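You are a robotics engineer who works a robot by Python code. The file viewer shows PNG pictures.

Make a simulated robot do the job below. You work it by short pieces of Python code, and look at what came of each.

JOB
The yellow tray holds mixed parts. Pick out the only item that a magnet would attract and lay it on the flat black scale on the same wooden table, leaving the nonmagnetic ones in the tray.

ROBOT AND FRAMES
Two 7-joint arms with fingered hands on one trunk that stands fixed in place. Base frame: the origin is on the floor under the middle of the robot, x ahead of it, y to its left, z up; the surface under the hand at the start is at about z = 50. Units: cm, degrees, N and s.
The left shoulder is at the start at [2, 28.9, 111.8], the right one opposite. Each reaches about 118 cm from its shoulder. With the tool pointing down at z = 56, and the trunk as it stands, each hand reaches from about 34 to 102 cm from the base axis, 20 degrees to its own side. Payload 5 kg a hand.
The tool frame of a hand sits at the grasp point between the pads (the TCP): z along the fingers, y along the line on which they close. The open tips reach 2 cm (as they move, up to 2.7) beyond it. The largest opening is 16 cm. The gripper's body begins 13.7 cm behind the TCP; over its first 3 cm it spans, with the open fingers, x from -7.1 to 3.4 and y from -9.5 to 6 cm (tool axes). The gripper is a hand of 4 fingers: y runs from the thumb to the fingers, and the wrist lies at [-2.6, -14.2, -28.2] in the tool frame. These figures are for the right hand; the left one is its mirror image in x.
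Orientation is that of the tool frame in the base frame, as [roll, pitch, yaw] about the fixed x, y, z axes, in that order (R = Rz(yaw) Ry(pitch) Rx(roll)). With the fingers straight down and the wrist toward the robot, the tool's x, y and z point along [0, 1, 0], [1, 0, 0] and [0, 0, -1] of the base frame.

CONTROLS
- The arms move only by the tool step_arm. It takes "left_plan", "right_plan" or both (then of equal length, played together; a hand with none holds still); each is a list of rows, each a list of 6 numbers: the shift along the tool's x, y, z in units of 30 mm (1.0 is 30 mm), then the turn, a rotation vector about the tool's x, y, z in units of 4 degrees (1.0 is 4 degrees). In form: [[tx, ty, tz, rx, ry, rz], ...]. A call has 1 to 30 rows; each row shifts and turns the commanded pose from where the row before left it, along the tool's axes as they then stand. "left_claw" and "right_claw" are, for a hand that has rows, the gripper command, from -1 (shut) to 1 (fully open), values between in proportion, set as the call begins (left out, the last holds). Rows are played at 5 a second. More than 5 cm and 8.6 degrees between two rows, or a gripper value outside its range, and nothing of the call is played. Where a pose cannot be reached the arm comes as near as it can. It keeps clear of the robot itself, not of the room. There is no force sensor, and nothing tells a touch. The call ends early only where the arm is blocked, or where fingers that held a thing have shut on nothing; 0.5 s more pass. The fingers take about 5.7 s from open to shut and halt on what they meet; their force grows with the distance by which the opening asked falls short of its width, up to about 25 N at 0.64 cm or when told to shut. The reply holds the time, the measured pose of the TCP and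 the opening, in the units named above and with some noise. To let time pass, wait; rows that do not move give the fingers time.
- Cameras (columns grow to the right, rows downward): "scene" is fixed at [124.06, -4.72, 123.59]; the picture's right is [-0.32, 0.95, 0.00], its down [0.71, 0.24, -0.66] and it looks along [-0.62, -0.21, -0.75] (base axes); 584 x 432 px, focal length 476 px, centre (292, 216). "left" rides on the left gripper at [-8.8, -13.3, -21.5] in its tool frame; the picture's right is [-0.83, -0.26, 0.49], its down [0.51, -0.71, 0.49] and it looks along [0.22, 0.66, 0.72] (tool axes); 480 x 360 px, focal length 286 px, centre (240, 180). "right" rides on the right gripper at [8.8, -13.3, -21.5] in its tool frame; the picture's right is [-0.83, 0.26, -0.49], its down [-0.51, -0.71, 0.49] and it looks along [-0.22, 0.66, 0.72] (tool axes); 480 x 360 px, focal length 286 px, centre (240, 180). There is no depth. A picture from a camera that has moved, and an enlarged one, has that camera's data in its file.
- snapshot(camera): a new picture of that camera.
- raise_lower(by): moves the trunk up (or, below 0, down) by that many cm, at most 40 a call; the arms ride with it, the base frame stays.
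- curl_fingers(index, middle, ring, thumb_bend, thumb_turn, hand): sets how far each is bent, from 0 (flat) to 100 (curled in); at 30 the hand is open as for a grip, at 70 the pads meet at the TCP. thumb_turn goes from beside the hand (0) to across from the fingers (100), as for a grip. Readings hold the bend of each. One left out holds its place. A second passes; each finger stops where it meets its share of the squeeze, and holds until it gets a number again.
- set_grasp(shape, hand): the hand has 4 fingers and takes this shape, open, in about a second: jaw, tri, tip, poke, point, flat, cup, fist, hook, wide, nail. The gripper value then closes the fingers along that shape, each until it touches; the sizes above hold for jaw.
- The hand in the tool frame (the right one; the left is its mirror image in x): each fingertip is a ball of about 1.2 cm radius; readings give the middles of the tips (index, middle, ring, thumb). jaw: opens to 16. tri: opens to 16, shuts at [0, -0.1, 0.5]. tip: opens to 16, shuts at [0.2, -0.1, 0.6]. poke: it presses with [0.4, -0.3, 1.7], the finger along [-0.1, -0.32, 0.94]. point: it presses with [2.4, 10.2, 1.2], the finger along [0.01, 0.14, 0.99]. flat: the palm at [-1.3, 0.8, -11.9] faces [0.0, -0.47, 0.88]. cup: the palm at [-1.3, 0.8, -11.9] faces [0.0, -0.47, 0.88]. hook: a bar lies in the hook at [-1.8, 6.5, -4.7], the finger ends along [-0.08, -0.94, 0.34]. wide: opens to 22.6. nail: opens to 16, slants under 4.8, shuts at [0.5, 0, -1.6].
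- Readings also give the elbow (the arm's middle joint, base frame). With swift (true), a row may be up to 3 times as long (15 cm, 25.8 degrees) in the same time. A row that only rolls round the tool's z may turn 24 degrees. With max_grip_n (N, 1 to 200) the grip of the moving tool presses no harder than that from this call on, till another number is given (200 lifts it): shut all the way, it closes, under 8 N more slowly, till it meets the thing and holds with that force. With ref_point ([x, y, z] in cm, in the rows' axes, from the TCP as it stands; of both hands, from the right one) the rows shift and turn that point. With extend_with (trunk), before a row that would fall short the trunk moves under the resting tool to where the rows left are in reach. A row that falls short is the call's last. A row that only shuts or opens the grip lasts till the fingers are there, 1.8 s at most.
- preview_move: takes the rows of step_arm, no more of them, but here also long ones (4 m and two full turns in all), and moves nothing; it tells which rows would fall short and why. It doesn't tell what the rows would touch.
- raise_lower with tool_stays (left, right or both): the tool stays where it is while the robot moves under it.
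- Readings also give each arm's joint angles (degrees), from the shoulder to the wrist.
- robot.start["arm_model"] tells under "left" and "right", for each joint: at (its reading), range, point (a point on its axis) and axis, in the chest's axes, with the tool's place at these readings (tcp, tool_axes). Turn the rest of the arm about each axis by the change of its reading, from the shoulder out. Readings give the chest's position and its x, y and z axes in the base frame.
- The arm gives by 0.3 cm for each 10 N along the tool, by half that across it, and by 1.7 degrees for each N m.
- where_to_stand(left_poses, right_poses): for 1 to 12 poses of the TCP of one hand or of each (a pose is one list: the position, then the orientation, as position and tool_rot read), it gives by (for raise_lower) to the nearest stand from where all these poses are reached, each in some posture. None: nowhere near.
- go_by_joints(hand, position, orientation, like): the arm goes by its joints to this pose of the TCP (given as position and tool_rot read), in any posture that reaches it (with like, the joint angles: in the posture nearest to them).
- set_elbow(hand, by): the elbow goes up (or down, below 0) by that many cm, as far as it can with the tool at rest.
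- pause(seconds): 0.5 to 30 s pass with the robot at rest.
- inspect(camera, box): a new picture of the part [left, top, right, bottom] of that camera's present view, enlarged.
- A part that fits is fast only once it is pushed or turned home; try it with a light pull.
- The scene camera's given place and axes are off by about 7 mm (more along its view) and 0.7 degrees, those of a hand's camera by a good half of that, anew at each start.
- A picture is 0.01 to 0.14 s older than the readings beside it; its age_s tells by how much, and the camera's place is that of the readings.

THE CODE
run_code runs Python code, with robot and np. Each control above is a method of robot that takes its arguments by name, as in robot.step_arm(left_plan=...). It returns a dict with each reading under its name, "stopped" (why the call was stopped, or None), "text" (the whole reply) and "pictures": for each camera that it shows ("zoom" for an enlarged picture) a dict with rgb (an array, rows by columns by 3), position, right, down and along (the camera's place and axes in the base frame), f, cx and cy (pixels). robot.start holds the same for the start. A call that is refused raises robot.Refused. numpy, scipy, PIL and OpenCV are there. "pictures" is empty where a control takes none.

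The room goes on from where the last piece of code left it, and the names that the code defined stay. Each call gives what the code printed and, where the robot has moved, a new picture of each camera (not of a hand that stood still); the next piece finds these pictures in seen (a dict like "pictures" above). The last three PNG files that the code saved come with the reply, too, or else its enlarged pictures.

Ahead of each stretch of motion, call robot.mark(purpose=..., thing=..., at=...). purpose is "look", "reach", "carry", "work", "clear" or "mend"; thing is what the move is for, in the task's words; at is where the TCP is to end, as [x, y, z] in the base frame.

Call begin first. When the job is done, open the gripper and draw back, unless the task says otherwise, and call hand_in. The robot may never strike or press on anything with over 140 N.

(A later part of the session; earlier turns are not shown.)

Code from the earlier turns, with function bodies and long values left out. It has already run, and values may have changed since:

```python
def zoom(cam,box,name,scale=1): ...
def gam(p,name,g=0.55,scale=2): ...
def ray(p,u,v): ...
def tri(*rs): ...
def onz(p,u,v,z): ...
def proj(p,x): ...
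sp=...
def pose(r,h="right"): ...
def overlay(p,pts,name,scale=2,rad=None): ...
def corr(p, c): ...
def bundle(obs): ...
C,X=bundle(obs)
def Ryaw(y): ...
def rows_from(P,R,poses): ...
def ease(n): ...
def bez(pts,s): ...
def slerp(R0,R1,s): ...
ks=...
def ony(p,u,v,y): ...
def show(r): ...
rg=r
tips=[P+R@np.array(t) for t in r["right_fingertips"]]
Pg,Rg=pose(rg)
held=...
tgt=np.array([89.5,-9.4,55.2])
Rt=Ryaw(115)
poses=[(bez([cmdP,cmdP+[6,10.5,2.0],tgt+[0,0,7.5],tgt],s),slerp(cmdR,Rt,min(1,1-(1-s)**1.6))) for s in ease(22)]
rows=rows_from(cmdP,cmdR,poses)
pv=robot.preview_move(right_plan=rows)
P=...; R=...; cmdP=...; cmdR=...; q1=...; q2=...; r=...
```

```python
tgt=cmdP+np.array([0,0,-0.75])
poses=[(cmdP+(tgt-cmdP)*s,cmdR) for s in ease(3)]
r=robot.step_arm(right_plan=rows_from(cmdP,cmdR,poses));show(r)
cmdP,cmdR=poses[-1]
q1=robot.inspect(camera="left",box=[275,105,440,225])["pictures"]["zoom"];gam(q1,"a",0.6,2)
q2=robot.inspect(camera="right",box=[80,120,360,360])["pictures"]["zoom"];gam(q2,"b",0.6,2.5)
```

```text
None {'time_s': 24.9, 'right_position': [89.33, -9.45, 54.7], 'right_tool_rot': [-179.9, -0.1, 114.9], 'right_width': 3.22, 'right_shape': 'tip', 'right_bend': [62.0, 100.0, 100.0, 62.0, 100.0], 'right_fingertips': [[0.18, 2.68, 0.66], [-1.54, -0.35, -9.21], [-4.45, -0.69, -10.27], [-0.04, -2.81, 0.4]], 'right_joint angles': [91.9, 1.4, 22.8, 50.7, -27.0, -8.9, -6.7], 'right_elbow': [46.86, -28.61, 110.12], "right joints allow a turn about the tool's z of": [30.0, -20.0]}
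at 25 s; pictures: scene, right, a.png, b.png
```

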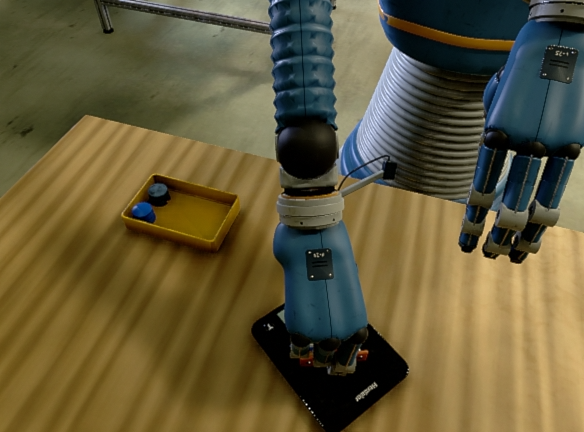

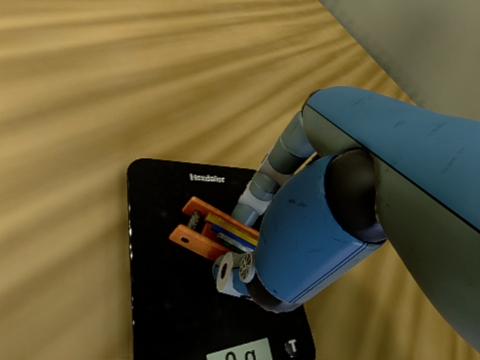

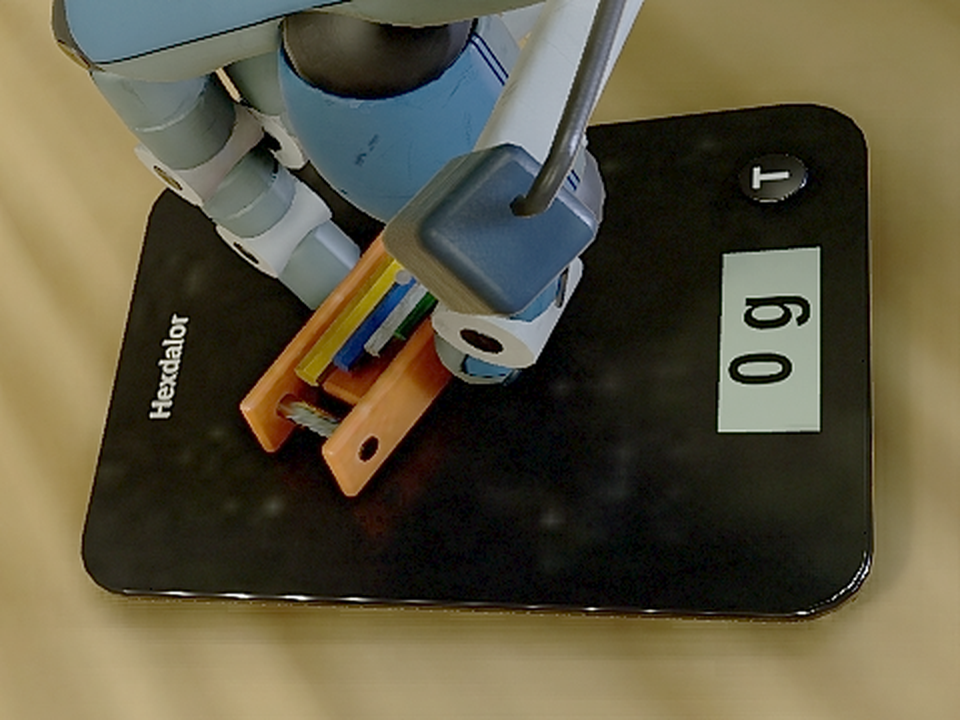

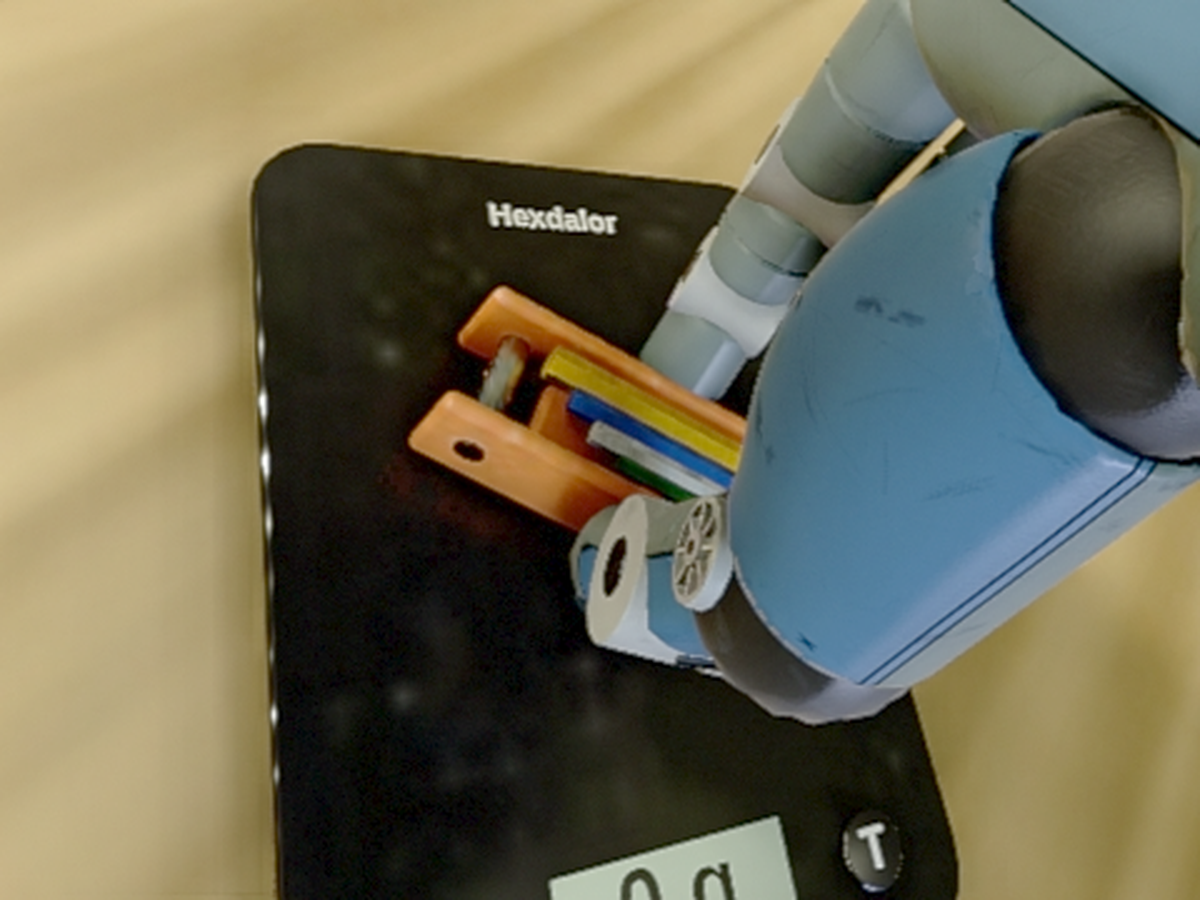

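```python
print("corner",tri(ray(corr(q1,C[2]),350/2,494/2),ray(corr(q2,C[1]),410/2.5,441/2.5)),"H",tri(ray(corr(q1,C[2]),160/2,416/2),ray(corr(q2,C[1]),491/2.5,215/2.5)),"d1",tri(ray(corr(q1,C[2]),718/2,432/2),ray(corr(q2,C[1]),551/2.5,880/2.5)))
tgt=cmdP+np.array([0,0,-0.3])
poses=[(tgt,cmdR)]
r=robot.step_arm(right_plan=rows_from(cmdP,cmdR,poses));show(r)
cmdP,cmdR=poses[-1]
q1=robot.inspect(camera="left",box=[275,105,440,225])["pictures"]["zoom"];gam(q1,"a",0.6,2)
```

```text
corner (array([85.1 , -5.05, 52.76]), [0.1294713943154202, 0.129471394315441]) H (array([92.14, -1.2 , 51.36]), [0.13336103417376632, 0.13336103417375844]) d1 (array([ 81.26, -13.99,  52.97]), [0.01567443617932609, 0.015674436179334058])
None {'time_s': 25.6, 'right_position': [89.32, -9.48, 54.4], 'right_tool_rot': [-179.8, -0.2, 114.9], 'right_width': 3.23, 'right_shape': 'tip', 'right_bend': [62.0, 100.0, 100.0, 62.0, 100.0], 'right_fingertips': [[0.18, 2.68, 0.66], [-1.54, -0.35, -9.21], [-4.45, -0.69, -10.27], [-0.04, -2.81, 0.4]], 'right_joint angles': [91.5, 1.4, 23.1, 50.2, -27.1, -9.3, -6.9], 'right_elbow': [46.8, -28.8, 109.87], "right joints allow a turn about the tool's z of": [30.0, -20.0]}
at 26 s; pictures: scene, a.png
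```

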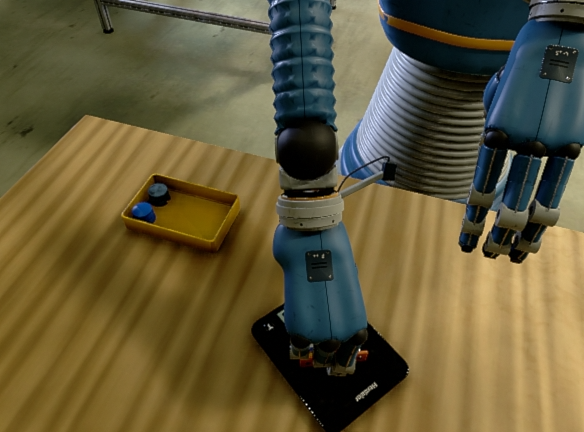

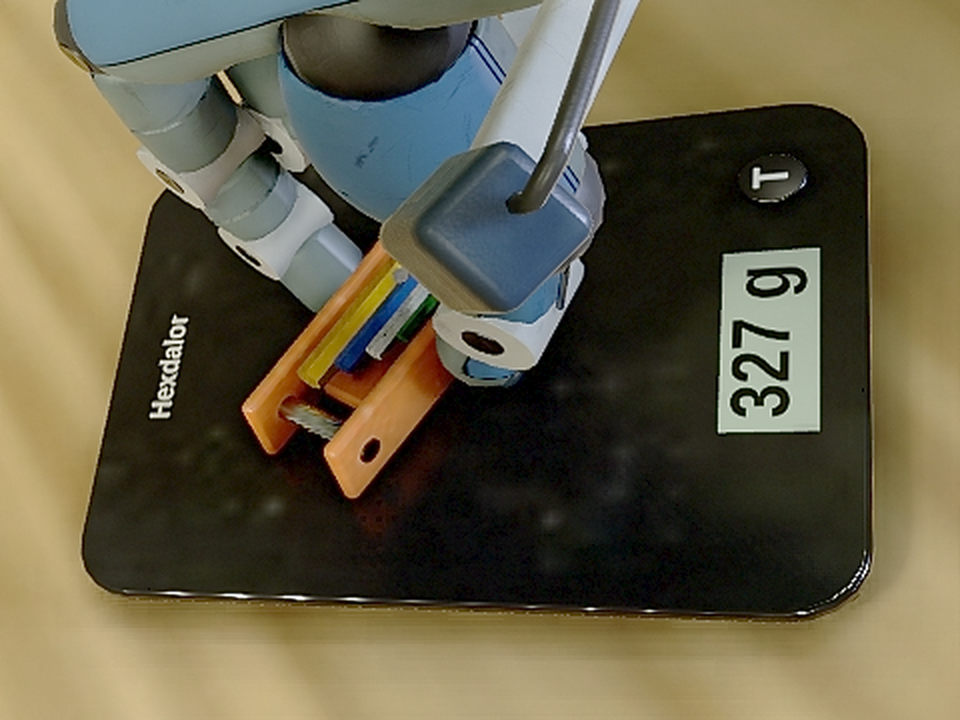

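```python
tgt=np.array([81,-24,72.])
robot.mark(purpose="clear",thing="folding hex key set on the scale",at=list(tgt))
poses=[(cmdP,cmdR)]+[(bez([cmdP,cmdP+[0,0,9],cmdP+[0,0,15],tgt],s),slerp(cmdR,Ryaw(105),s*s)) for s in ease(14)]
r=robot.step_arm(right_plan=rows_from(cmdP,cmdR,poses),right_claw=1);show(r)
cmdP,cmdR=poses[-1]
gam(robot.inspect(camera="left",box=[275,105,440,225])["pictures"]["zoom"],"a",0.7,2)
gam(robot.inspect(camera="scene",box=[115,160,250,260])["pictures"]["zoom"],"b",0.9,1)
gam(robot.inspect(camera="scene",box=[230,270,430,432])["pictures"]["zoom"],"c",0.8,1.5)
```

```text
None {'time_s': 31.2, 'right_position': [80.75, -23.88, 72.48], 'right_tool_rot': [-180.0, -0.1, 105.2], 'right_width': 16.0, 'right_shape': 'tip', 'right_bend': [30.0, 93.0, 95.0, 33.0, 97.0], 'right_fingertips': [[0.07, 9.15, 0.48], [-1.58, -0.56, -7.28], [-4.55, -1.1, -8.69], [-0.02, -9.3, 0.32]], 'right_joint angles': [123.1, 9.5, 8.7, 90.1, -22.3, 2.1, 0.3], 'right_elbow': [40.94, -35.8, 133.29], "right joints allow a turn about the tool's z of": [40.0, -90.0]}
at 31 s; pictures: scene, right, a.png, b.png, c.png
```

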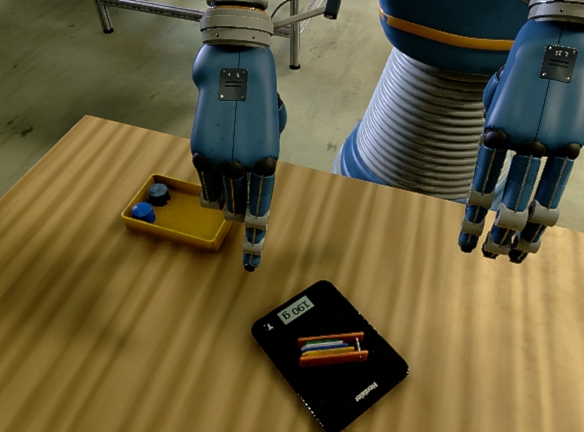

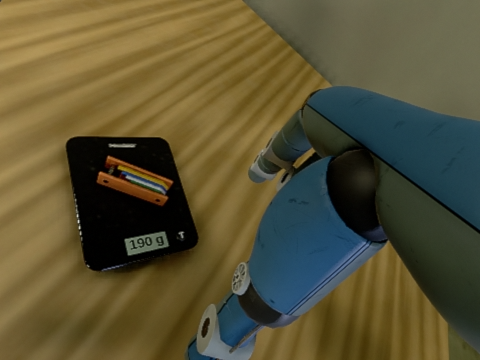

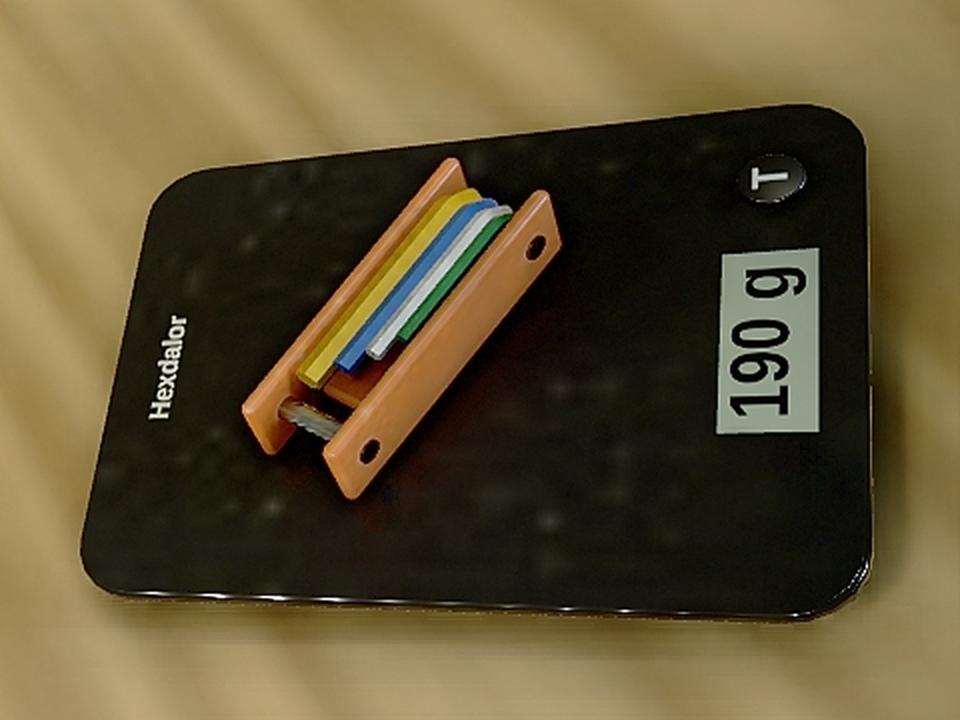

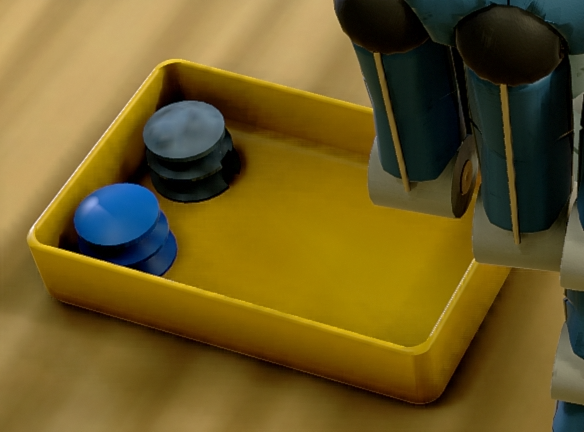

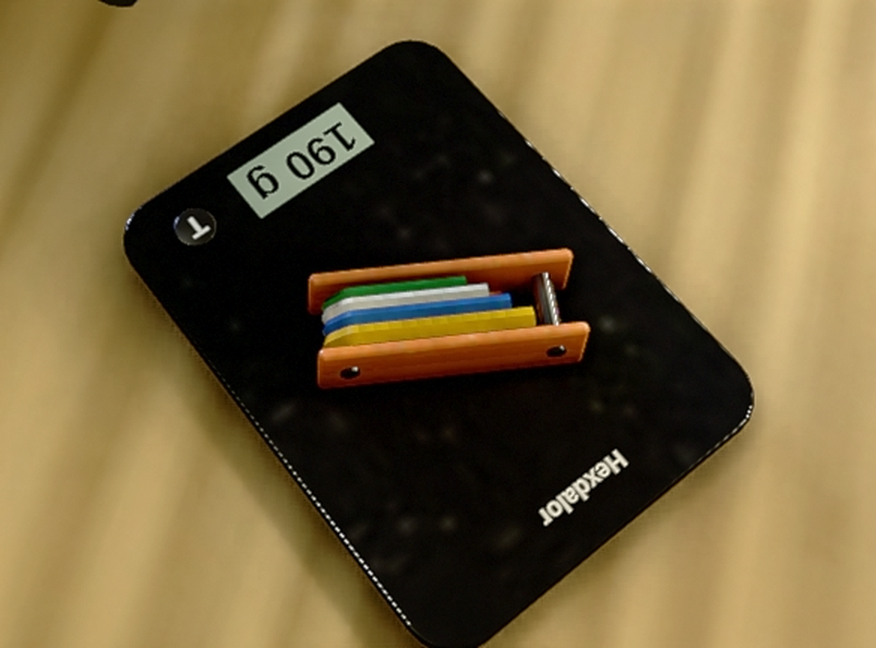

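Request:
hand_in()

```text
Handed in.
```

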